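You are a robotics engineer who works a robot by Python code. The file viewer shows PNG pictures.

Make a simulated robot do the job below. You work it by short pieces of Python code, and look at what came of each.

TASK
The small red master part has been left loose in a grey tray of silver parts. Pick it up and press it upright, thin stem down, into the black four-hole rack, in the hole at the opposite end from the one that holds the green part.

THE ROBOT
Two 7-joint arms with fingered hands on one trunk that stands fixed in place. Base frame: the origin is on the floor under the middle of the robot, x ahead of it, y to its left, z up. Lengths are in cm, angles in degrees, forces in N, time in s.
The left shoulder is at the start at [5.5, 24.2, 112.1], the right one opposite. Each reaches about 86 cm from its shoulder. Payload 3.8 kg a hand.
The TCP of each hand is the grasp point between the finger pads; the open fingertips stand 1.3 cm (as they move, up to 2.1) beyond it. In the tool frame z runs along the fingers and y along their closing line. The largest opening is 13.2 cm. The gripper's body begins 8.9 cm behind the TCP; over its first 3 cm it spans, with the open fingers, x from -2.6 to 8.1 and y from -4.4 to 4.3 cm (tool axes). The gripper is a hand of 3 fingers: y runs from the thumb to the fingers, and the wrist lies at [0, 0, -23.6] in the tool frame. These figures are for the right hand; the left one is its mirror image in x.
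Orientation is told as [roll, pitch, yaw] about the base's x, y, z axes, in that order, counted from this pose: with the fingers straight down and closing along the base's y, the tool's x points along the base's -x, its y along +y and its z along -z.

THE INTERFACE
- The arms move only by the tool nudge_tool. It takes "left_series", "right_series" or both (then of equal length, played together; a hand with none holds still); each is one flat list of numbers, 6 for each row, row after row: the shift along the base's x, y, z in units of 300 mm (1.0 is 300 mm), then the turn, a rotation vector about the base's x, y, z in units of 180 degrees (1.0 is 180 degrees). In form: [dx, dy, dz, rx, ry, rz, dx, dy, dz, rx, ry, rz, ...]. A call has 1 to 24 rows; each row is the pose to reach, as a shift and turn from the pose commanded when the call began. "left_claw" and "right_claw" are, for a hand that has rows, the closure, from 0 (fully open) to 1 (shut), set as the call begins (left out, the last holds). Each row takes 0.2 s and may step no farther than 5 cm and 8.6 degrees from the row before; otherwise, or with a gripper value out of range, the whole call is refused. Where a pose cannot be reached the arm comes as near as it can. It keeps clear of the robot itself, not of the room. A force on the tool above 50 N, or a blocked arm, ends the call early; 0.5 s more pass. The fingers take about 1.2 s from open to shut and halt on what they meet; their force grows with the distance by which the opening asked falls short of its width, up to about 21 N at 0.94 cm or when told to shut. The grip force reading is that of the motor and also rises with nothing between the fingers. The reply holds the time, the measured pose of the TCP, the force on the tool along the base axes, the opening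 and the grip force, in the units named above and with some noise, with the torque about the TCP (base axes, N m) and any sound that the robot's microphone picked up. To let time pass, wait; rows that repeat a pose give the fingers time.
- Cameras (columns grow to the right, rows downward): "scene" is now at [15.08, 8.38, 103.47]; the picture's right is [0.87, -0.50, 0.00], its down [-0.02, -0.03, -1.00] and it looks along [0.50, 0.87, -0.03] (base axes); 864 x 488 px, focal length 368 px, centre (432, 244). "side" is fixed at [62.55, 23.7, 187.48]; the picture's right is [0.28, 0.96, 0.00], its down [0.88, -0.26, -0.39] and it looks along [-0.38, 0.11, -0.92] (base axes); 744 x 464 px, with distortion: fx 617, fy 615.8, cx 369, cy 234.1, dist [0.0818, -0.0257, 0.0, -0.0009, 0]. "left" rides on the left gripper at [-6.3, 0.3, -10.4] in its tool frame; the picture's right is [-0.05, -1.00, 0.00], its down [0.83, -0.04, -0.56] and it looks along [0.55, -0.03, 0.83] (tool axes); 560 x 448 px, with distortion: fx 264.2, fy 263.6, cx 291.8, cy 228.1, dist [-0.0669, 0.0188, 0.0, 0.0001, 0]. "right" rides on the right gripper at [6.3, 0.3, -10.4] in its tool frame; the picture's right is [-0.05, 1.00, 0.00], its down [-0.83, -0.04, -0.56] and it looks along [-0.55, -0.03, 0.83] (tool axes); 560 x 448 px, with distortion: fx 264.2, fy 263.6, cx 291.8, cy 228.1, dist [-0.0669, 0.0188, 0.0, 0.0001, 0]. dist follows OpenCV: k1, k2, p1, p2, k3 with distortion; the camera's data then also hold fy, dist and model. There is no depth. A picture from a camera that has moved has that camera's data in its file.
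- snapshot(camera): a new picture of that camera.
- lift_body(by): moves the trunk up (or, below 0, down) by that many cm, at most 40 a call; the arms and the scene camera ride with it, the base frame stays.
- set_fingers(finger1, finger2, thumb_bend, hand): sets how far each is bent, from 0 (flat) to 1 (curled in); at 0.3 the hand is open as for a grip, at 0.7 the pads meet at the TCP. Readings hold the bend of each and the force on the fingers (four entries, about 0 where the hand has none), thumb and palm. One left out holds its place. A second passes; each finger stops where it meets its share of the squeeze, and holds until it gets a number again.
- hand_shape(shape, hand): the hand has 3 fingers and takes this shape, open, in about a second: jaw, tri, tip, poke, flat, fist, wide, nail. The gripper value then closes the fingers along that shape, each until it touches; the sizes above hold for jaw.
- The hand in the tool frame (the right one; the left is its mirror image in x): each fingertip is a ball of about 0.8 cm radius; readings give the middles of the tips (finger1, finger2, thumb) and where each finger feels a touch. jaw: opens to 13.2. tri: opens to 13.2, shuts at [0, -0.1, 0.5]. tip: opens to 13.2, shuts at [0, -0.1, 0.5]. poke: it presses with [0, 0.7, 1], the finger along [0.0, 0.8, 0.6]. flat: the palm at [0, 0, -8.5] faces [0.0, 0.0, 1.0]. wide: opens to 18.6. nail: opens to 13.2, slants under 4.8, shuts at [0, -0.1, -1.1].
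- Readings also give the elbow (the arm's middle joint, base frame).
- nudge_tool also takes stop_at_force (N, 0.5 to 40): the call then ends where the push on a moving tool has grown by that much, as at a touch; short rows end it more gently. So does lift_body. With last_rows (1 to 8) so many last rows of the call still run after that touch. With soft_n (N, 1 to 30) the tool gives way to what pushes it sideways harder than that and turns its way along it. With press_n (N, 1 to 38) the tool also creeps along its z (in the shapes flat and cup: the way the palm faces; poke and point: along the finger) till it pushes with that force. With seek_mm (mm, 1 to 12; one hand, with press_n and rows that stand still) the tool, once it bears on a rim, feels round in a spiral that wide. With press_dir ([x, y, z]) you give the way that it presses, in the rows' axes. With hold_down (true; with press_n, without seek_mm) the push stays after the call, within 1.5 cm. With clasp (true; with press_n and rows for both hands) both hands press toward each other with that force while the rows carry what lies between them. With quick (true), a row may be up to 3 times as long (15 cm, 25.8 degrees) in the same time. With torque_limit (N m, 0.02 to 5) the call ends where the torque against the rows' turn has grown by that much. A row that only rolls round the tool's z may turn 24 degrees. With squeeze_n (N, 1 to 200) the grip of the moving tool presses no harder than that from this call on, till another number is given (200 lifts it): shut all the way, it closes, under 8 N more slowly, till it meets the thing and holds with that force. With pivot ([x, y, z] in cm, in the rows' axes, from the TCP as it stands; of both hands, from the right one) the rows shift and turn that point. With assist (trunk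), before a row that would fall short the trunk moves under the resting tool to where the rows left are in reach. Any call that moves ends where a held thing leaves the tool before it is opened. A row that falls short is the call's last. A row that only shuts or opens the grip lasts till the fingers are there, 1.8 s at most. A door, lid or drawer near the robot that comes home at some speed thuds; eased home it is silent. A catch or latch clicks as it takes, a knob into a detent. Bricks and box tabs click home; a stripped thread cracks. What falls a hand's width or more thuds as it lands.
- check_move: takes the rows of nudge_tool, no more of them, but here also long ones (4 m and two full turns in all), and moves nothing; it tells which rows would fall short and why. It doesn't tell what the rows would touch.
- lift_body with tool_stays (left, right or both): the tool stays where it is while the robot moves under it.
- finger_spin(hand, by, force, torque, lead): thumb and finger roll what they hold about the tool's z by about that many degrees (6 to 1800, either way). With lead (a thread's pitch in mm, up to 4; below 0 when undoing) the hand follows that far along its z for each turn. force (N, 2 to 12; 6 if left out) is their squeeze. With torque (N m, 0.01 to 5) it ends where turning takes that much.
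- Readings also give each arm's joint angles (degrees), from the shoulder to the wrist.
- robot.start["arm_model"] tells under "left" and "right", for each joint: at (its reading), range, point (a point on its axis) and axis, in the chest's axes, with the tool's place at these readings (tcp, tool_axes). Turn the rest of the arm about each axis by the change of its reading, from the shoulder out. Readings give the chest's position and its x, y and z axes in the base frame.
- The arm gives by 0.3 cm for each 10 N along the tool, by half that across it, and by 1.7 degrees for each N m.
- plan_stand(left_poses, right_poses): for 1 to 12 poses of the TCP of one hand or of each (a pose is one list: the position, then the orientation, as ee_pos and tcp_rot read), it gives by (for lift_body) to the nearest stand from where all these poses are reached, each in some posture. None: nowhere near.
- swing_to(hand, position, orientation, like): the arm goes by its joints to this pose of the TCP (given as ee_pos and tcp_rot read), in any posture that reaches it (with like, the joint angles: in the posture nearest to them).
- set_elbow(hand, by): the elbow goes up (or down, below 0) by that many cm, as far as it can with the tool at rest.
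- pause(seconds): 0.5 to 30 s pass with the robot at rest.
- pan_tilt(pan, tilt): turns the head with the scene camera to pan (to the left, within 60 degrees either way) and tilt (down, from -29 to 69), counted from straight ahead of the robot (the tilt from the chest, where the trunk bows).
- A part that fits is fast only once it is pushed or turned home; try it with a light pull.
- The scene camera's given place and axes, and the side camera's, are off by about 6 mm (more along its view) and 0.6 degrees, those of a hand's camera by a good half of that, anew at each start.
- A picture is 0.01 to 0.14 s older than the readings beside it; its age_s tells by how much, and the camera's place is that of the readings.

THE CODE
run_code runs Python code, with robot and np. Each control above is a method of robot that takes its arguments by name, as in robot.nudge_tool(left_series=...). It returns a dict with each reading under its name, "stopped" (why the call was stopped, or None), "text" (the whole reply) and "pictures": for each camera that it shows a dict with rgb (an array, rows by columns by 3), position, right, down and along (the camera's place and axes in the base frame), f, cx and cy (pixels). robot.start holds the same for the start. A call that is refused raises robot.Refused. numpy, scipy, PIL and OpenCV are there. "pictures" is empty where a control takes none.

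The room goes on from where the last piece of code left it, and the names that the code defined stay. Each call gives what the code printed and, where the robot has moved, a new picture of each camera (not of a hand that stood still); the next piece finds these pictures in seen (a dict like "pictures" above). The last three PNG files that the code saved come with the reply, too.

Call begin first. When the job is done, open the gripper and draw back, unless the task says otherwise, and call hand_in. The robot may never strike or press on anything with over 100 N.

Request:
begin()

```text
The code runs in /workdir/runs/start0.
clock: 0.0
left_ee_pos: [23.95, 28.43, 125.73]
left_tcp_rot: [0.0, 0.0, 0.0]
left_contact_force: [0.0, -0.2, -0.1]
left_moment: [0.0, 0.0, 0.0]
left_width: 13.17
left_gripper_force: 0.1
left_shape: jaw
left_bend: [0.3, 0.3, 0.3]
left_finger forces: [0.0, 0.0, 0.0, 0.0, 0.1, 0.0]
left_fingertips: [[-1.26, 7.48, 0.53], [1.16, 7.36, 0.54], [0.01, -7.45, 0.41]]
left_joint angles: [36.6, 132.0, 35.0, 106.7, -29.2, 114.6, -39.9]
left_elbow: [6.27, 47.31, 134.38]
right_ee_pos: [30.3, 3.28, 127.03]
right_tcp_rot: [0.0, 0.0, 0.0]
right_contact_force: [-0.4, 0.2, -0.1]
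right_moment: [0.02, 0.0, -0.01]
right_width: 13.17
right_gripper_force: 0.1
right_shape: jaw
right_bend: [0.3, 0.3, 0.3]
right_finger forces: [0.0, 0.0, 0.1, 0.1, 0.0, 0.0]
right_fingertips: [[1.17, 7.43, 0.46], [-1.22, 7.38, 0.47], [-0.03, -7.59, 0.37]]
right_joint angles: [146.9, 36.2, -57.2, 83.3, 129.7, -115.2, 6.5]
right_elbow: [30.86, -22.81, 136.3]
trunk travel left (down, up): [-42.5, 5.7]
chest position: [2.25, -0.05, 112.81]
chest axes: [[0.9395, 0.0, -0.3425], [0.0, 1.0, 0.0], [0.3425, 0.0, 0.9395]]
head pan, tilt: [60.2, 1.9]
at 0 s; pictures: scene, right, left, side
```

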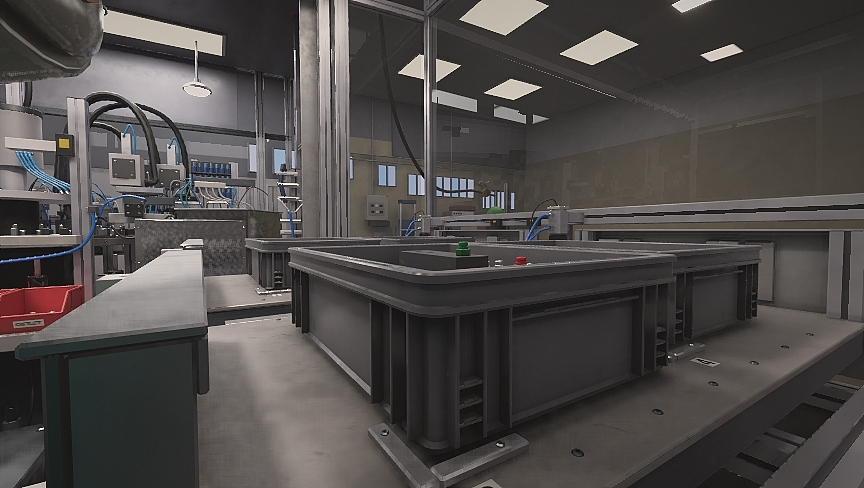

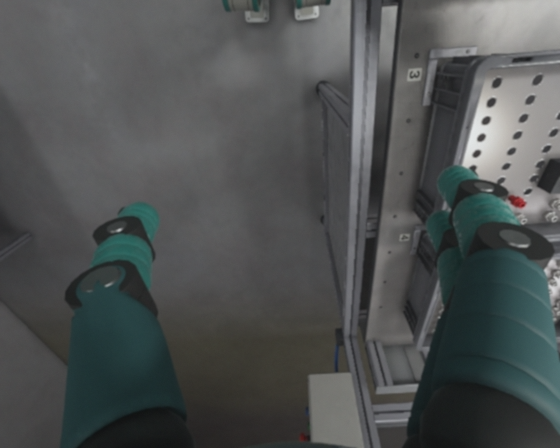

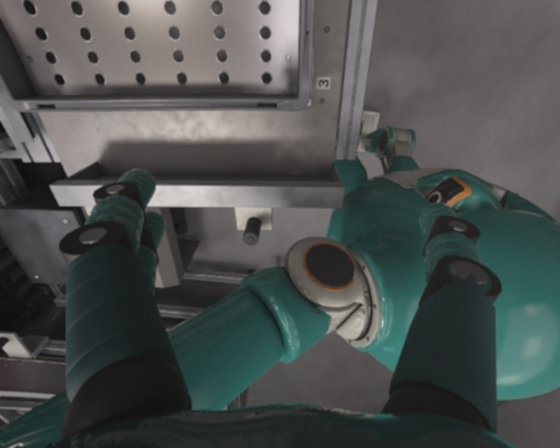

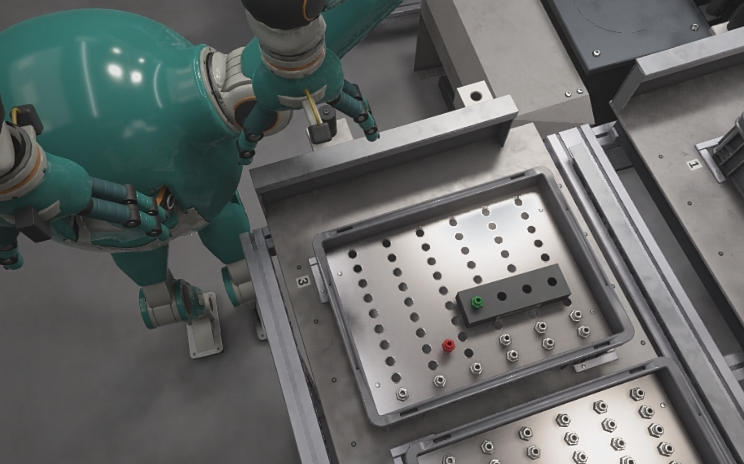

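```python
import numpy as np, cv2
from PIL import Image
S=robot.start
print(S.keys())
for k,p in S['pictures'].items():
    print(k,{a:(b if a!='rgb' else b.shape) for a,b in p.items()})
print(S['arm_model'])
def crop(p,box,s,name):
    im=Image.fromarray(p['rgb']).crop(box); im=im.resize((im.width*s,im.height*s),Image.BICUBIC); im.save(name)
crop(S['pictures']['side'],(400,240,620,400),5,'a.png')
crop(S['pictures']['scene'],(380,220,560,290),6,'b.png')
```

```text
dict_keys(['stopped', 'text', 'clock', 'left_ee_pos', 'left_tcp_rot', 'left_contact_force', 'left_moment', 'left_width', 'left_gripper_force', 'left_shape', 'left_bend', 'left_finger forces', 'left_fingertips', 'left_joint angles', 'left_elbow', 'right_ee_pos', 'right_tcp_rot', 'right_contact_force', 'right_moment', 'right_width', 'right_gripper_force', 'right_shape', 'right_bend', 'right_finger forces', 'right_fingertips', 'right_joint angles', 'right_elbow', 'trunk travel left (down, up)', 'chest position', 'chest axes', 'head pan, tilt', 'pictures', 'arm_model'])
scene {'position': array([ 15.08,   8.38, 103.47]), 'right': array([ 0.8674, -0.4976,  0.    ]), 'down': array([-0.0166, -0.0289, -0.9994]), 'along': array([ 0.4973,  0.8669, -0.0333]), 'f': 368.5, 'cx': 432.0, 'cy': 244.0, 'age_s': 0.037, 'rgb': (488, 864, 3)}
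right {'position': array([ 23.97,   3.55, 137.26]), 'right': array([ 5.220e-02,  9.986e-01, -4.000e-04]), 'down': array([ 0.8306, -0.0431,  0.5551]), 'along': array([ 0.5544, -0.0294, -0.8317]), 'f': 264.2, 'cx': 291.8, 'cy': 228.1, 'fy': 263.6, 'dist': array([-0.0669,  0.0188,  0.    ,  0.0001,  0.    ]), 'model': 'radial', 'age_s': 0.029, 'rgb': (448, 560, 3)}
left {'position': array([ 30.24,  28.74, 136.15]), 'right': array([ 5.160e-02, -9.986e-01,  2.000e-04]), 'down': array([-0.8306, -0.0428,  0.5553]), 'along': array([-0.5545, -0.0288, -0.8317]), 'f': 264.2, 'cx': 291.8, 'cy': 228.1, 'fy': 263.6, 'dist': array([-0.0669,  0.0188,  0.    ,  0.0001,  0.    ]), 'model': 'radial', 'age_s': 0.034, 'rgb': (448, 560, 3)}
side {'position': array([ 62.55,  23.7 , 187.48]), 'right': array([0.2811, 0.9597, 0.    ]), 'down': array([ 0.8833, -0.2587, -0.3911]), 'along': array([-0.3753,  0.1099, -0.9204]), 'f': 617.0, 'cx': 369.0, 'cy': 234.1, 'fy': 615.8, 'dist': array([ 0.0818, -0.0257,  0.    , -0.0009,  0.    ]), 'model': 'radial', 'age_s': 0.054, 'rgb': (464, 744, 3)}
{'left': {'at': [36.56, 132.03, 34.98, 106.69, -29.19, 114.6, -39.91], 'range': [[-66.0, 170.0], [-23.0, 147.0], [-147.0, 147.0], [2.0, 144.0], [-164.0, 164.0], [-115.0, 115.0], [-172.0, 172.0]], 'point': [[2.0, 17.39, 0.0], [3.22, 24.17, 0.38], [0.8, 31.59, 6.1], [-3.82, 47.43, 21.77], [-0.37, 42.55, 29.75], [7.83, 28.44, 41.71], [9.72, 28.44, 36.55]], 'axis': [[0.0, -0.9553, -0.2955], [0.8032, -0.176, 0.5691], [0.2502, -0.7672, -0.5905], [0.9034, 0.4044, -0.1426], [-0.4055, 0.6972, -0.5912], [0.7205, 0.6418, 0.2627], [-0.3427, 0.0003, 0.9394]], 'slides': [False, False, False, False, False, False, False], 'tcp': [15.93, 28.43, 19.51], 'tool_axes': [[-0.9394, -0.0003, -0.3427], [-0.0002, 1.0, -0.0004], [0.3427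, -0.0003, -0.9394]]}, 'right': {'at': [146.92, 36.17, -57.21, 83.28, 129.74, -115.17, 6.51], 'range': [[-66.0, 170.0], [-23.0, 147.0], [-147.0, 147.0], [2.0, 144.0], [-164.0, 164.0], [-115.0, 115.0], [-172.0, 172.0]], 'point': [[2.0, -17.39, 0.0], [3.11, -23.18, 3.58], [8.11, -23.92, 11.83], [18.86, -22.95, 31.87], [18.17, -14.93, 37.76], [13.27, 3.27, 45.13], [15.16, 3.27, 39.96]], 'axis': [[0.0, -0.9553, 0.2955], [0.8379, -0.1613, -0.5215], [0.5162, -0.0766, 0.853], [-0.8005, -0.3973, 0.4487], [-0.242, 0.8992, 0.3644], [0.9334, 0.1132, 0.3405], [0.3427, 0.0001, -0.9394]], 'slides': [False, False, False, False, False, False, False], 'tcp': [21.37, 3.27, 22.93], 'tool_axes': [[-0.9394, 0.0001, -0.3427], [0.0001, 1.0, 0.0001], [0.3427, 0.0001, -0.9394]]}}
at 0 s; pictures: a.png, b.png
```

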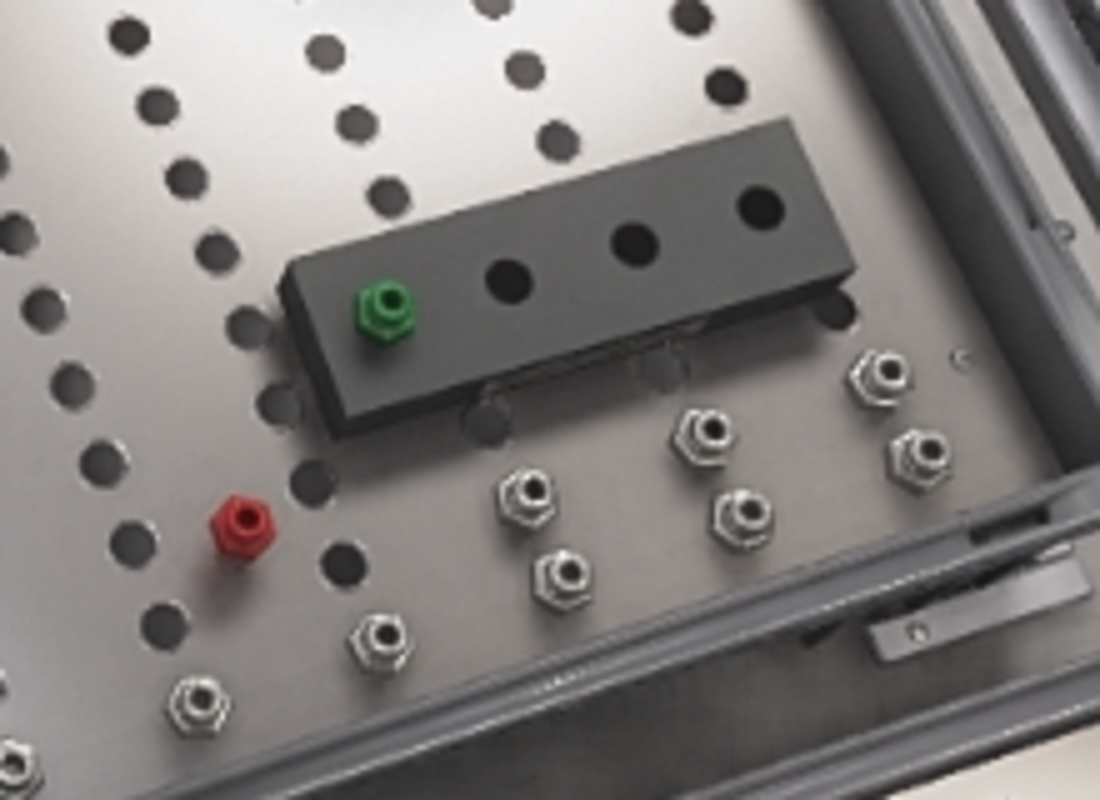

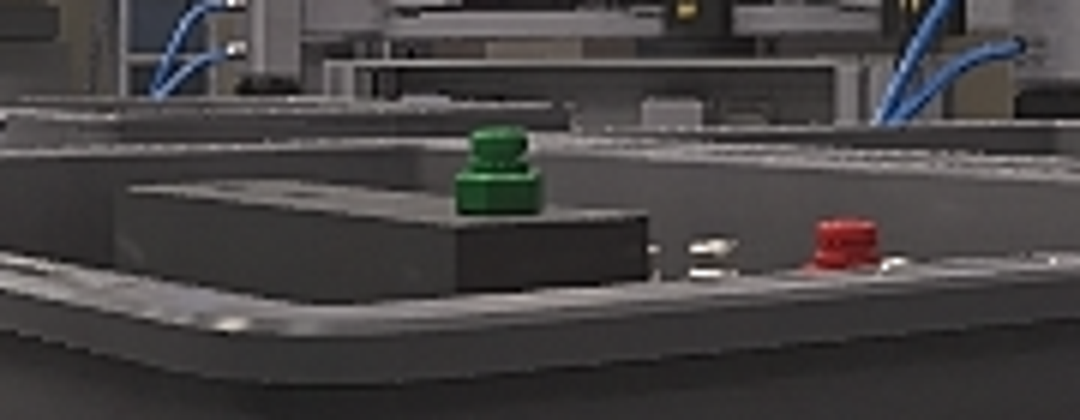

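```python
def ray(p,u,v):
    K=np.array([[p['f'],0,p['cx']],[0,p.get('fy',p['f']),p['cy']],[0,0,1.]])
    d=p.get('dist',np.zeros(5))
    x,y=cv2.undistortPointsIter(np.array([[[u,v]]],float),K,np.array(d,float),None,None,(3,50,1e-9))[0,0]
    r=x*p['right']+y*p['down']+p['along']
    return np.array(p['position'],float),r/np.linalg.norm(r)
def proj(p,X):
    X=np.atleast_2d(np.array(X,float))-p['position']
    c=np.stack([X@p['right'],X@p['down'],X@p['along']],1)
    K=np.array([[p['f'],0,p['cx']],[0,p.get('fy',p['f']),p['cy']],[0,0,1.]])
    return cv2.projectPoints(c,np.zeros(3),np.zeros(3),K,np.array(p.get('dist',np.zeros(5)),float))[0][:,0]
def tri(rs):
    A=np.zeros((3,3));b=np.zeros(3)
    for o,r in rs:
        M=np.eye(3)-np.outer(r,r);A+=M;b+=M@o
    X=np.linalg.solve(A,b)
    return X,[np.linalg.norm(np.cross(X-o,r)) for o,r in rs]
def onz(p,u,v,z):
    o,r=ray(p,u,v);return o+r*(z-o[2])/r[2]
P=S['pictures']
np.set_printoptions(precision=2,suppress=True)
print('red',tri([ray(P['side'],449.4,343.6),ray(P['scene'],521,256.8),ray(P['right'],517,201)]))
print('green',tri([ray(P['side'],478,300),ray(P['scene'],463,241.5)]))
for n,uv in dict(h1=(477,303),h2=(501.6,296),h3=(526.6,289),h4=(552,281.4)).items(): print(n,onz(P['side'],*uv,101.5))
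for uv in [(313,237),(545,168),(634,340),(378,428)]: print(onz(P['side'],*uv,100))
crop(P['right'],(440,120,560,260),7,'a.png')
```

```text
red (array([45.9 , 40.38, 99.98]), [np.float64(0.5272695999419594), np.float64(0.6601464490271429), np.float64(0.6097784788437965)])
green (array([ 41.68,  46.24, 102.12]), [np.float64(0.3801128169581879), np.float64(0.38011281695819815)])
h1 [ 42.24  45.87 101.5 ]
h2 [ 42.24  49.64 101.5 ]
h3 [ 42.25  53.48 101.5 ]
h4 [ 42.18  57.45 101.5 ]
[ 24.93  25.75 100.  ]
[ 23.74  64.47 100.  ]
[ 53.09  65.58 100.  ]
[ 54.56  27.31 100.  ]
at 0 s; pictures: a.png
```

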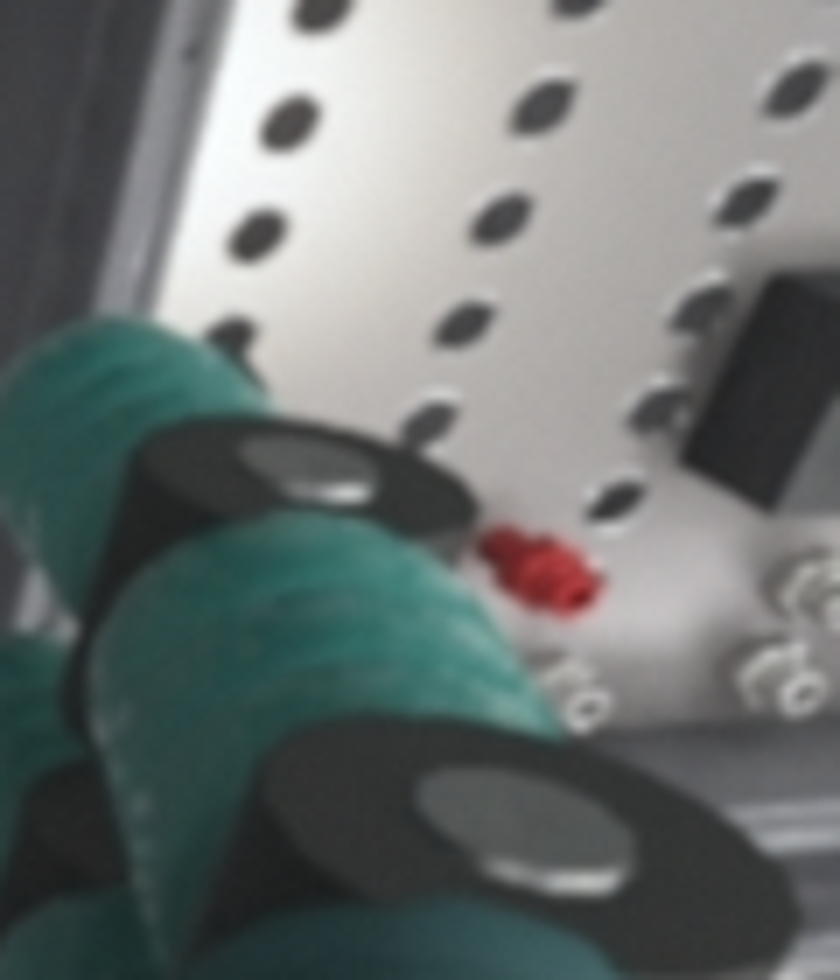

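```python
from scipy.spatial.transform import Rotation as Rot
R0=np.array([[-1,0,0],[0,1,0],[0,0,-1.]])
def Rof(rpy): return Rot.from_euler('xyz',rpy,degrees=True).as_matrix()@R0
last=S
cmd={'p':np.array(S['left_ee_pos'],float),'R':Rof(S['left_tcp_rot'])}
def rows(dp,rv,step=3.0,astep=6.0,hold=0):
    dp=np.array(dp,float);rv=np.array(rv,float)
    n=max(1,int(np.ceil(max(np.linalg.norm(dp)/step,np.linalg.norm(rv)/astep))))
    out=[]
    for i in list(range(1,n+1))+[n]*hold:
        out+=list(dp*i/n/30)+list(rv*i/n/180)
    return [float(x) for x in out]
def show(r):
    print('stopped:',r['stopped'],'| t',r['clock'])
    for k in ['left_ee_pos','left_tcp_rot','left_contact_force','left_moment','left_width','left_gripper_force','left_finger forces','left_fingertips','left_joint angles','left_elbow']:
        print(' ',k,r.get(k))
def mv(dp,rv=(0,0,0),step=3.0,astep=6.0,hold=0,quiet=False,**kw):
    global last
    last=robot.nudge_tool(left_series=rows(dp,rv,step,astep,hold),**kw)
    if not quiet: show(last)
    return last
def delta(p,rpy):
    dp=np.array(p,float)-np.array(last['left_ee_pos'])
    rv=Rot.from_matrix(Rof(rpy)@Rof(last['left_tcp_rot']).T).as_rotvec(degrees=True)
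    return dp,rv
def goto(p,rpy,**kw):
    dp,rv=delta(p,rpy);return mv(dp,rv,**kw)
for p,r in [((46,40,112),(0,0,0)),((46,40,100),(0,0,0)),((42,57,102),(0,0,0)),((46,40,100),(0,0,90)),((46,40,100),(0,0,-90)),((42,57,102),(0,0,-90)),((42,57,102),(0,0,90))]:
    dp,rv=delta(p,r)
    print(p,r,robot.check_move(left_series=rows(dp,rv,4,8))['text'])
```

```text
(46, 40, 112) (0, 0, 0) every row is in reach
left fingertips at the last pose, as now bent (base frame): [[47.2, 47.4, 111.5], [44.8, 47.4, 111.5], [46.0, 32.5, 111.6]]
(46, 40, 100) (0, 0, 0) every row is in reach
left fingertips at the last pose, as now bent (base frame): [[47.2, 47.4, 99.5], [44.8, 47.4, 99.5], [46.0, 32.5, 99.6]]
(42, 57, 102) (0, 0, 0) every row is in reach
left fingertips at the last pose, as now bent (base frame): [[43.2, 64.4, 101.5], [40.8, 64.4, 101.5], [42.0, 49.5, 101.6]]
(46, 40, 100) (0, 0, 90) every row is in reach
left fingertips at the last pose, as now bent (base frame): [[38.6, 41.2, 99.5], [38.6, 38.8, 99.5], [53.5, 40.0, 99.6]]
(46, 40, 100) (0, 0, -90) every row is in reach
left fingertips at the last pose, as now bent (base frame): [[53.4, 38.8, 99.5], [53.4, 41.2, 99.5], [38.5, 40.0, 99.6]]
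(42, 57, 102) (0, 0, -90) left hand would fall short: row 12 (row 12: joint 7 at its end (1 is at the shoulder); short by 2.0 cm and 4.0 degrees; another posture of the arm reaches the last pose; with assist the robot looks for a place from which the rows are in reach)
left fingertips at the last pose, as now bent (base frame): [[49.4, 55.8, 101.5], [49.4, 58.2, 101.5], [34.5, 57.0, 101.6]]
(42, 57, 102) (0, 0, 90) every row is in reach
left fingertips at the last pose, as now bent (base frame): [[34.6, 58.2, 101.5], [34.6, 55.8, 101.5], [49.5, 57.0, 101.6]]
at 0 s; pictures: scene, side
```

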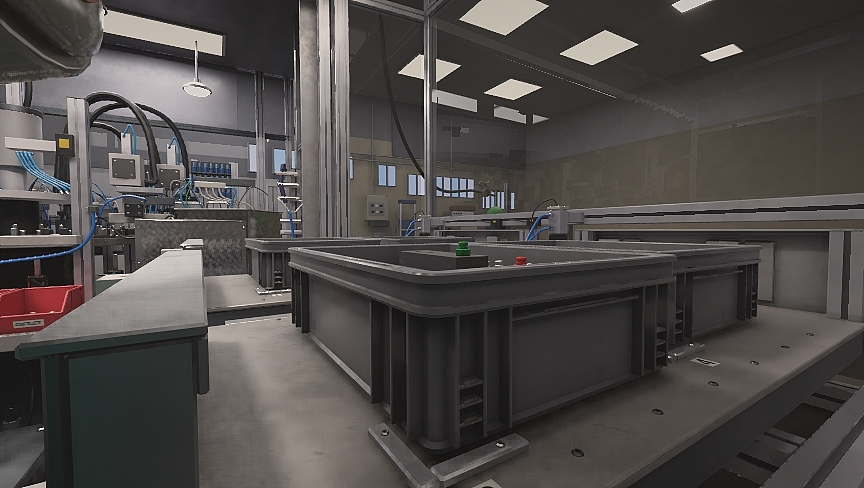

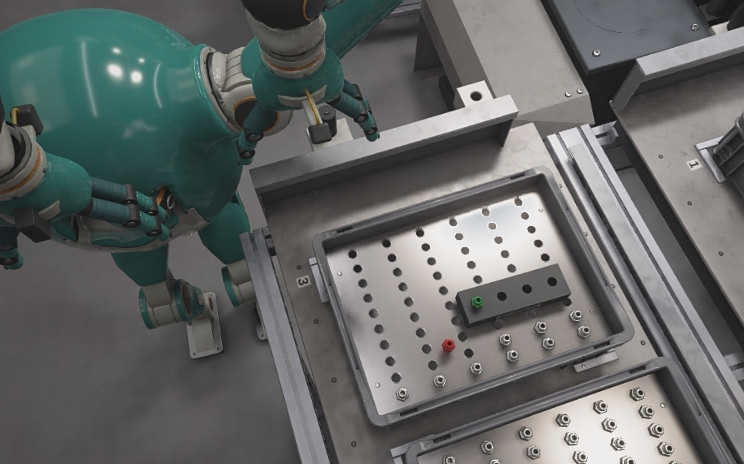

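```python
r=goto((49,44,116),(0,0,0),hold=2)
V={}
V['v1']=robot.snapshot(camera='left')['pictures']['left']
print({a:b for a,b in V['v1'].items() if a!='rgb'})
crop(V['v1'],(0,0,560,448),2,'a.png')
```

```text
stopped: None | t 2.9
  left_ee_pos [49.07, 43.84, 115.97]
  left_tcp_rot [0.0, 0.0, 0.0]
  left_contact_force [-0.2, 0.5, -0.5]
  left_moment [0.01, -0.03, 0.0]
  left_width 13.17
  left_gripper_force 0.2
  left_finger forces [0.0, 0.0, 0.0, 0.0, 0.0, 0.0]
  left_fingertips [[-1.26, 7.48, 0.53], [1.16, 7.36, 0.54], [0.01, -7.45, 0.41]]
  left_joint angles [-14.4, 144.1, 30.3, 61.3, -42.9, 96.7, -89.1]
  left_elbow [19.61, 42.29, 133.81]
{'position': array([ 55.28,  44.1 , 126.45]), 'right': array([ 0.05, -1.  ,  0.  ]), 'down': array([-0.83, -0.04,  0.56]), 'along': array([-0.56, -0.03, -0.83]), 'f': 264.2, 'cx': 291.8, 'cy': 228.1, 'fy': 263.6, 'dist': array([-0.07,  0.02,  0.  ,  0.  ,  0.  ]), 'model': 'radial', 'age_s': 0.026}
at 3 s; pictures: scene, left, side, a.png
```

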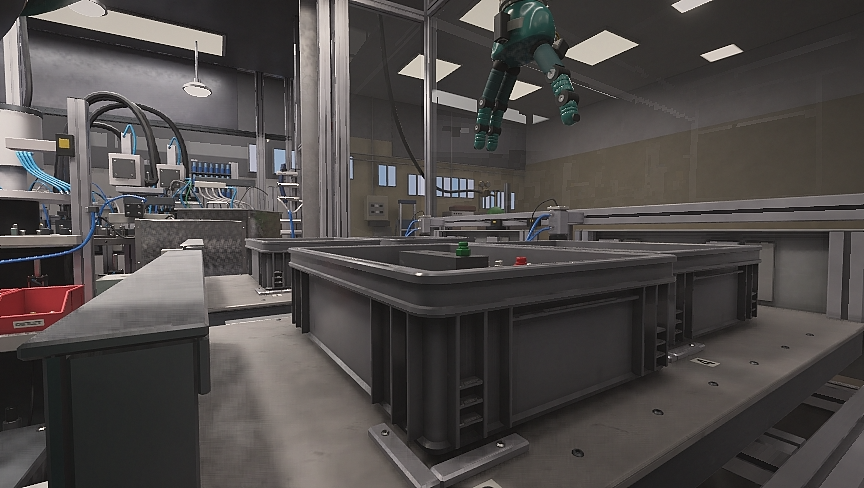

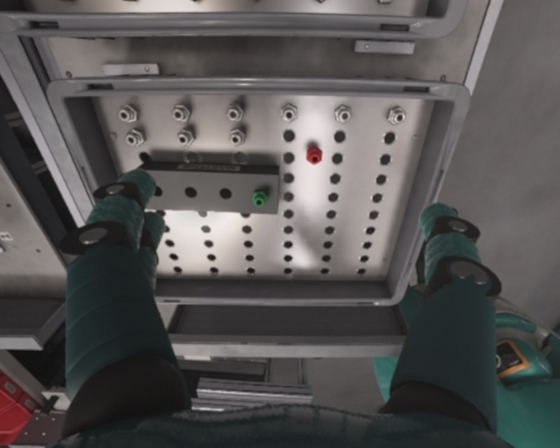

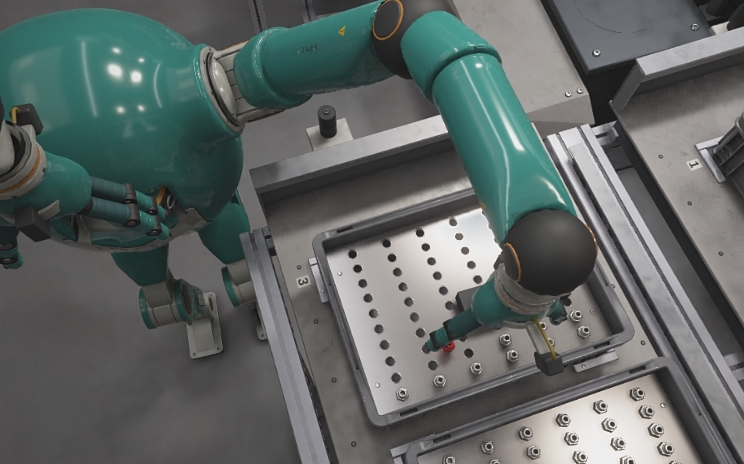

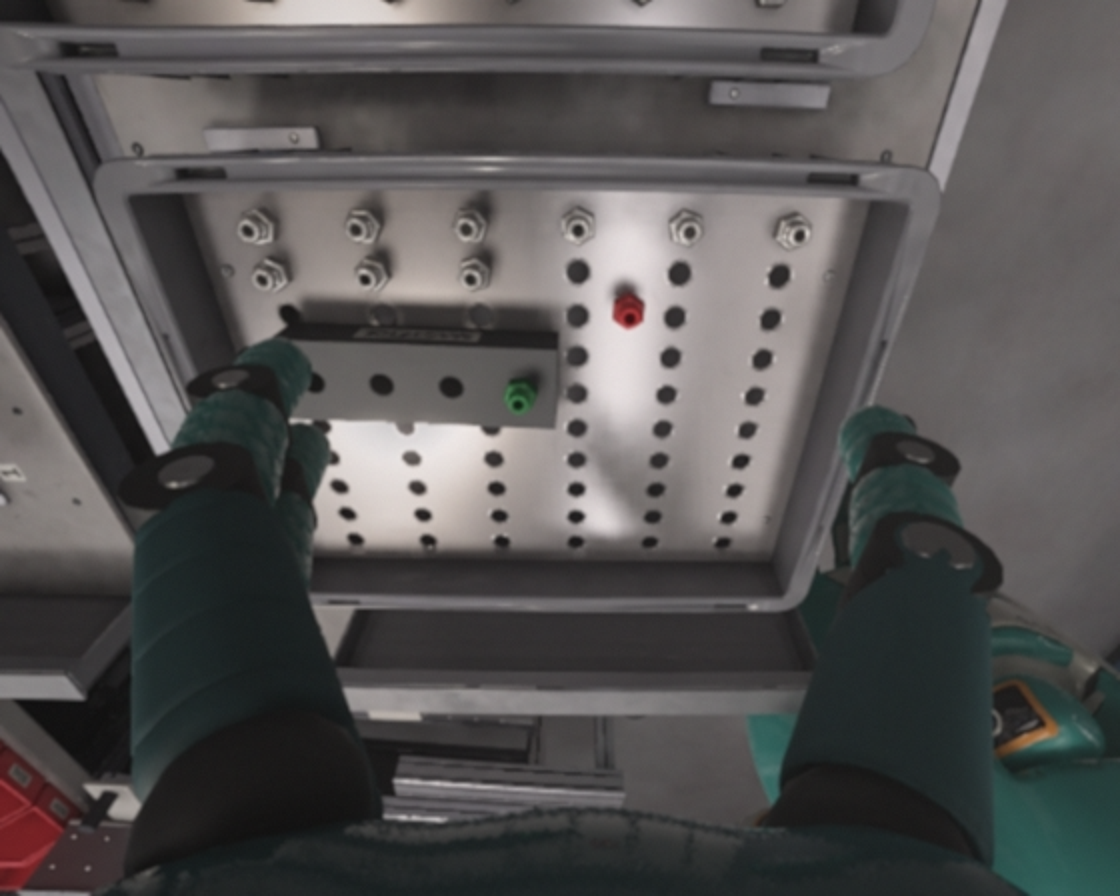

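```python
ims=[]
for sh in ['tip','tri','nail','jaw']:
    r=robot.hand_shape(shape=sh,hand='left'); print(sh,'open',r['left_width'],r['left_fingertips'],r['left_bend'])
    for c in [0.75,0.87]:
        r=mv((0,0,0),hold=3,left_claw=c,quiet=True); print(sh,c,r['left_width'],r['left_fingertips'],r['left_bend'])
    ims.append(robot.snapshot(camera='left')['pictures']['left']['rgb'])
    ims.append(cv2.resize(robot.snapshot(camera='scene')['pictures']['scene']['rgb'][0:180,410:635],(560,448),interpolation=cv2.INTER_CUBIC))
Image.fromarray(np.vstack([np.hstack(ims[0::2]),np.hstack(ims[1::2])])).save('a.png')
print(r['text'])
```

```text
tip open 13.17 [[-1.26, 7.48, 0.53], [1.16, 7.36, 0.54], [0.01, -7.45, 0.41]] [0.3, 0.3, 0.3]
tip 0.75 3.29 [[-1.19, 2.37, 0.47], [1.21, 2.42, 0.53], [0.03, -2.57, 0.48]] [0.6, 0.6, 0.6]
tip 0.87 1.68 [[-1.2, 1.65, 0.69], [1.18, 1.69, 0.61], [0.0, -1.84, 0.36]] [0.65, 0.65, 0.65]
tri open 13.04 [[-1.23, 7.12, 0.62], [1.22, 7.01, 0.65], [0.03, -7.29, 0.47]] [0.32, 0.32, 0.32]
tri 0.75 3.3 [[-1.23, 2.45, 0.51], [1.2, 2.44, 0.54], [0.02, -2.5, 0.36]] [0.6, 0.6, 0.6]
tri 0.87 1.76 [[-1.19, 1.66, 0.5], [1.14, 1.63, 0.48], [-0.05, -1.76, 0.34]] [0.65, 0.65, 0.65]
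nail open 13.07 [[-1.15, 6.94, 0.55], [1.26, 7.04, 0.6], [-0.05, -7.2, 0.66]] [0.32, 0.32, 0.32]
nail 0.75 3.35 [[-1.19, 2.34, -1.09], [1.26, 2.48, -1.15], [0.07, -2.65, -1.23]] [0.65, 0.64, 0.48]
nail 0.87 1.69 [[-1.22, 1.59, -0.94], [1.16, 1.68, -1.08], [0.07, -1.76, -1.18]] [0.71, 0.7, 0.55]
jaw open 12.24 [[-1.26, 6.87, 0.58], [1.25, 6.79, 0.6], [0.02, -7.34, 0.5]] [0.33, 0.33, 0.33]
jaw 0.75 3.33 [[-1.2, 2.4, 0.46], [1.16, 2.43, 0.45], [0.01, -2.5, 0.49]] [0.6, 0.6, 0.6]
jaw 0.87 1.71 [[-1.25, 1.8, 0.62], [1.2, 1.61, 0.5], [-0.02, -1.7, 0.36]] [0.65, 0.65, 0.65]
clock: 24.4
left_ee_pos: [49.09, 43.85, 115.94]
left_tcp_rot: [0.0, 0.0, 0.0]
left_contact_force: [0.4, -0.7, 0.2]
left_mean force: [-0.22, 0.0, -0.01]
left_moment: [0.03, 0.03, -0.01]
left_width: 1.71
left_gripper_force: 0.0
left_shape: jaw
left_bend: [0.65, 0.65, 0.65]
left_finger forces: [0.0, 0.1, 0.0, 0.0, 0.1, 0.1]
left_fingertips: [[-1.25, 1.8, 0.62], [1.2, 1.61, 0.5], [-0.02, -1.7, 0.36]]
left_joint angles: [-14.3, 144.1, 30.3, 61.5, -43.0, 96.6, -89.0]
left_elbow: [19.82, 42.61, 133.96]
right_ee_pos: [30.3, 3.28, 127.02]
right_tcp_rot: [0.0, 0.0, 0.0]
right_contact_force: [0.0, 0.0, -0.3]
right_mean force: [-0.19, 0.05, 0.11]
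right_moment: [0.01, 0.0, 0.03]
right_width: 13.17
right_gripper_force: 0.1
right_shape: jaw
right_bend: [0.3, 0.3, 0.3]
right_finger forces: [0.0, 0.1, 0.0, 0.0, 0.0, 0.0]
right_fingertips: [[1.17, 7.43, 0.46], [-1.22, 7.38, 0.47], [-0.03, -7.59, 0.37]]
right_joint angles: [146.9, 36.2, -57.2, 83.3, 129.7, -115.2, 6.5]
right_elbow: [30.86, -22.81, 136.3]
left joints allow a turn about the tool's z of: [90.0, -260.0]
trunk travel left (down, up): [-42.5, 5.7]
chest position: [2.25, -0.05, 112.81]
chest axes: [[0.9395, 0.0, -0.3425], [0.0, 1.0, 0.0], [0.3425, 0.0, 0.9395]]
head pan, tilt: [60.2, 1.9]
at 24 s; pictures: scene, left, side
```

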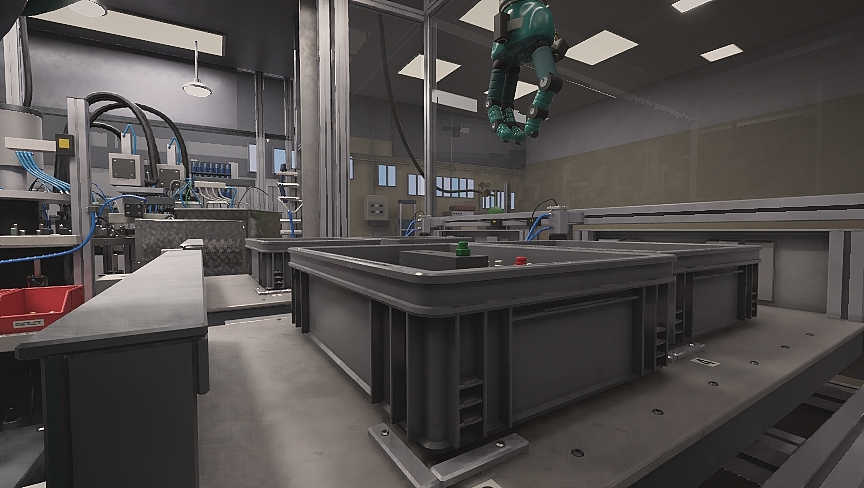

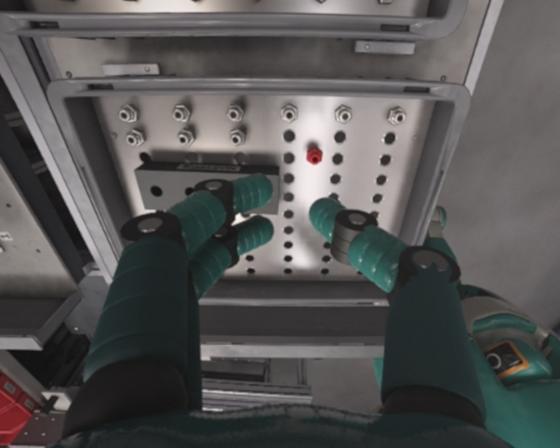

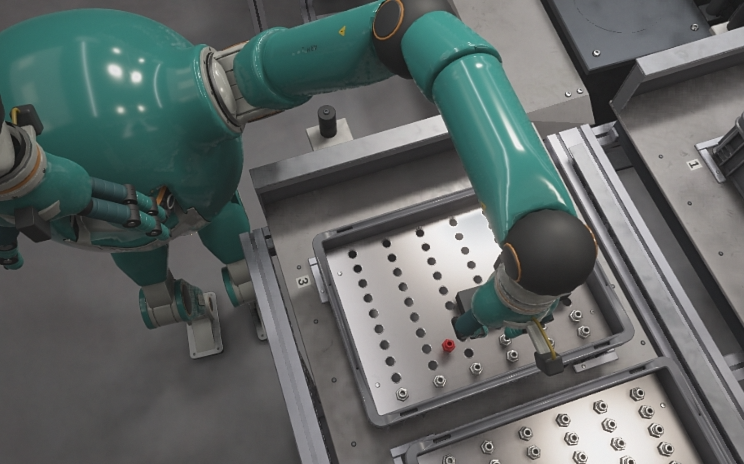

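```python
ST={}
def snap(n):
    r=robot.snapshot(camera='left');V[n]=r['pictures']['left'];ST[n]=(np.array(last['left_ee_pos']),np.array(last['left_tcp_rot']));return V[n]
def zoom(p,X,half=40,s=6):
    u,v=proj(p,X)[0];u=int(round(u));v=int(round(v))
    im=Image.fromarray(p['rgb']).crop((u-half,v-half,u+half,v+half)).resize((2*half*s,2*half*s),Image.BICUBIC)
    return np.array(im),(u-half,v-half)
red=np.array([45.9,40.4,99.2])
r=goto((47,40.4,106),(0,0,0),hold=2,left_claw=0.3);snap('v2')
r=goto((55,40.4,106),(0,0,0),hold=2,quiet=True);snap('v3')
r=goto((60,40.4,105.5),(0,0,0),hold=2);snap('v4')
zs=[zoom(V[n],red) for n in ['v2','v3','v4']]
print([z[1] for z in zs])
Image.fromarray(np.hstack([z[0] for z in zs])).save('a.png')
Image.fromarray(np.hstack([V[n]['rgb'] for n in ['v2','v3']])).save('b.png')
```

```text
stopped: None | t 25.6
  left_ee_pos [47.04, 40.47, 106.02]
  left_tcp_rot [0.0, -0.1, 0.0]
  left_contact_force [0.2, 0.5, 0.1]
  left_moment [0.0, 0.03, 0.0]
  left_width 8.93
  left_gripper_force 0.1
  left_finger forces [0.1, 0.0, 0.0, 0.1, 0.0, 0.1]
  left_fingertips [[-1.17, 5.45, 0.56], [1.13, 5.51, 0.56], [-0.04, -5.49, 0.4]]
  left_joint angles [-13.9, 135.0, 32.0, 86.5, -51.2, 82.6, -74.4]
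  left_elbow [17.43, 46.46, 131.79]
stopped: None | t 28.8
  left_ee_pos [56.72, 40.68, 105.65]
  left_tcp_rot [0.0, 0.2, 0.1]
  left_contact_force [-0.8, 0.3, 0.2]
  left_moment [0.01, 0.01, 0.0]
  left_width 8.93
  left_gripper_force 0.1
  left_finger forces [0.1, 0.0, 0.1, 0.0, 0.0, 0.1]
  left_fingertips [[-1.17, 5.45, 0.56], [1.13, 5.51, 0.56], [-0.04, -5.49, 0.4]]
  left_joint angles [-57.6, 146.2, 89.9, 51.2, -73.7, 100.2, -80.5]
  left_elbow [27.44, 42.71, 123.34]
[(251, 137), (247, 223), (247, 242)]
at 29 s; pictures: scene, left, side, a.png, b.png
```

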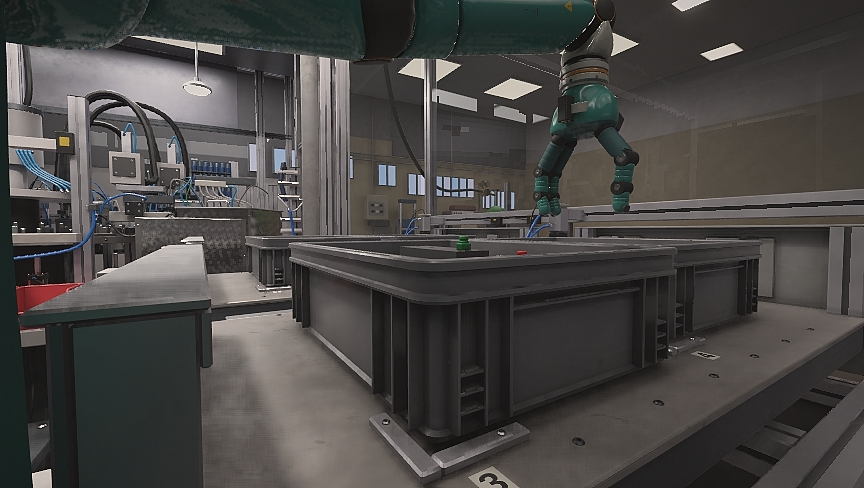

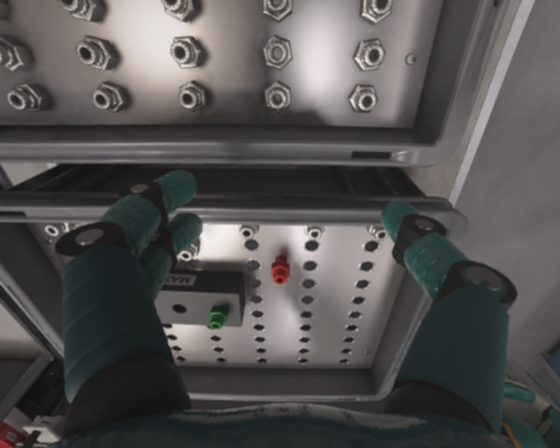

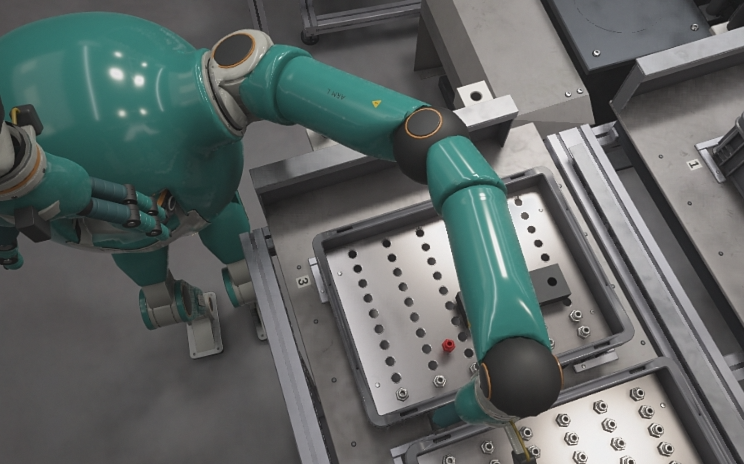

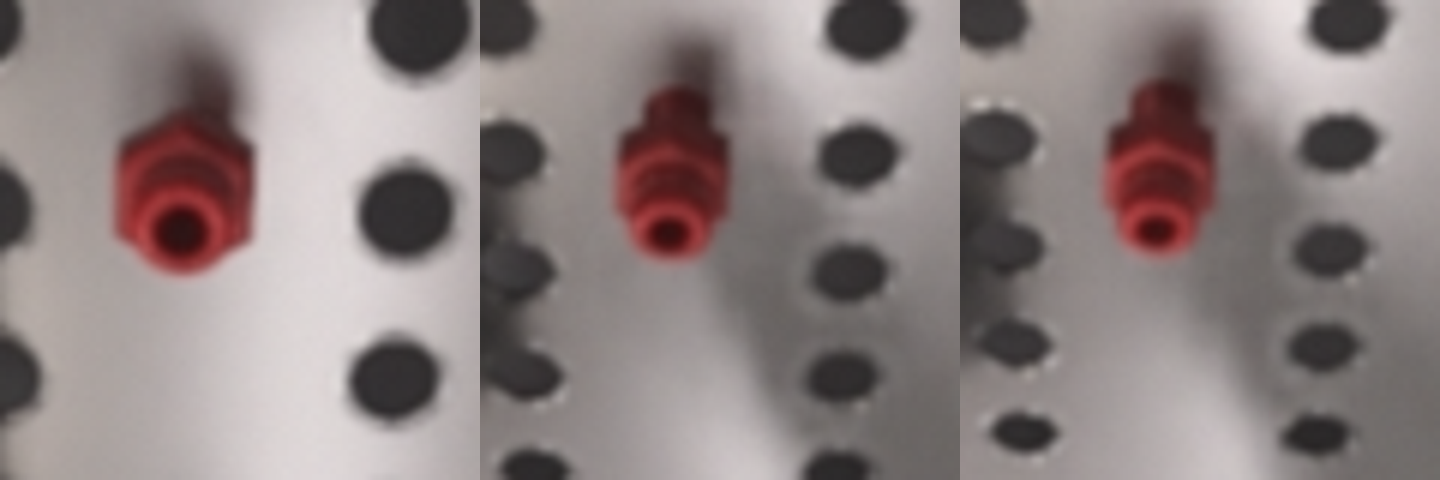

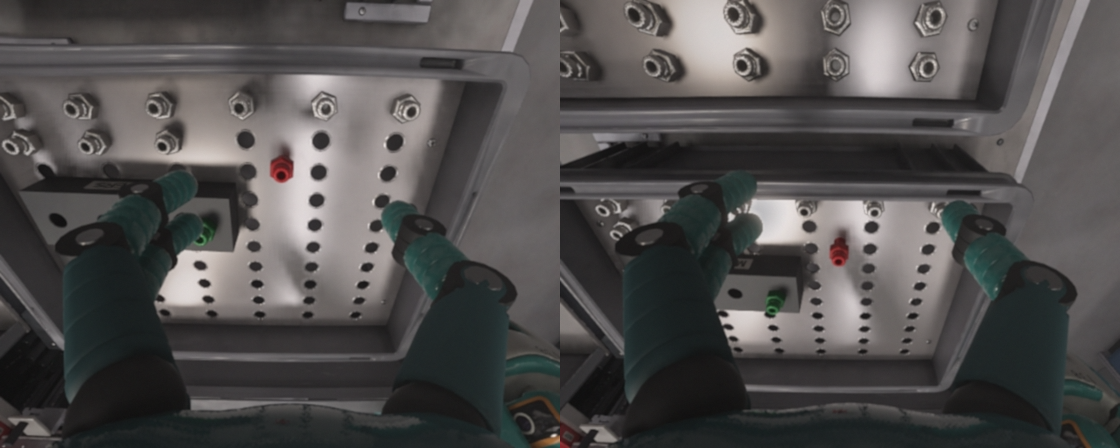

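```python
r=goto((46,41,108),(0,0,0),hold=2,left_claw=0.0);snap('v5')
r=goto((44,56,107),(0,0,0),hold=2);snap('v6')
r=goto((42,55,107.5),(0,0,80),hold=2);snap('v7')
r=goto((45,41,107.5),(0,0,80),hold=2);snap('v8')
r=goto((44,44,107.5),(0,0,-45),hold=2);snap('v9')
Image.fromarray(np.vstack([np.hstack([V[n]['rgb'] for n in ['v5','v6']]),np.hstack([V[n]['rgb'] for n in ['v7','v8']])])).save('b.png')
```

```text
stopped: None | t 30.7
  left_ee_pos [45.94, 40.86, 108.02]
  left_tcp_rot [-0.1, -0.1, 0.0]
  left_contact_force [0.4, 0.2, 0.3]
  left_moment [-0.02, -0.04, -0.01]
  left_width 12.95
  left_gripper_force 0.1
  left_finger forces [0.0, 0.0, 0.0, 0.0, 0.1, 0.0]
  left_fingertips [[-1.24, 7.39, 0.48], [1.29, 7.38, 0.54], [0.0, -7.49, 0.38]]
  left_joint angles [-42.9, 125.6, 78.9, 85.1, -67.3, 99.4, -67.0]
  left_elbow [17.96, 49.91, 125.71]
stopped: None | t 32.5
  left_ee_pos [44.05, 55.89, 106.97]
  left_tcp_rot [-0.1, -0.1, 0.0]
  left_contact_force [-0.4, -0.3, 0.2]
  left_moment [-0.03, -0.01, 0.0]
  left_width 12.96
  left_gripper_force 0.1
  left_finger forces [0.0, 0.0, 0.0, 0.0, 0.1, 0.1]
  left_fingertips [[-1.24, 7.39, 0.48], [1.29, 7.38, 0.54], [0.0, -7.49, 0.38]]
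  left_joint angles [-42.7, 118.5, 71.4, 68.1, -71.8, 100.6, -92.4]
  left_elbow [14.91, 51.95, 123.97]
stopped: None | t 35.8
  left_ee_pos [41.97, 55.18, 107.58]
  left_tcp_rot [0.2, -0.3, 80.3]
  left_contact_force [-0.1, -0.1, -0.1]
  left_moment [-0.01, 0.0, -0.02]
  left_width 12.96
  left_gripper_force 0.1
  left_finger forces [0.0, 0.0, 0.0, 0.1, 0.1, 0.0]
  left_fingertips [[-1.24, 7.39, 0.48], [1.29, 7.38, 0.54], [0.0, -7.49, 0.38]]
  left_joint angles [-36.6, 114.9, 69.4, 74.3, -73.0, 103.4, -8.6]
  left_elbow [13.06, 52.78, 123.84]
stopped: None | t 37.4
  left_ee_pos [45.03, 40.94, 107.55]
  left_tcp_rot [-0.1, 0.0, 80.1]
  left_contact_force [0.5, -0.2, -0.5]
  left_moment [0.0, -0.02, 0.01]
  left_width 12.96
  left_gripper_force 0.2
  left_finger forces [0.1, 0.1, 0.0, 0.0, 0.0, 0.0]
  left_fingertips [[-1.24, 7.39, 0.48], [1.29, 7.38, 0.54], [0.0, -7.49, 0.38]]
  left_joint angles [-38.3, 123.8, 74.2, 88.0, -66.3, 98.6, 13.8]
  left_elbow [17.29, 50.15, 125.45]
stopped: None | t 42.1
  left_ee_pos [44.02, 44.1, 107.6]
  left_tcp_rot [-0.1, 0.3, -45.4]
  left_contact_force [-0.3, 0.3, -0.8]
  left_moment [0.01, 0.01, -0.01]
  left_width 12.96
  left_gripper_force 0.2
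  left_finger forces [0.0, 0.0, 0.0, 0.0, 0.1, 0.0]
  left_fingertips [[-1.24, 7.39, 0.48], [1.29, 7.38, 0.54], [0.0, -7.49, 0.38]]
  left_joint angles [-45.5, 120.5, 82.0, 86.7, -69.5, 101.3, -115.2]
  left_elbow [16.0, 51.43, 124.43]
at 42 s; pictures: scene, left, side, b.png
```

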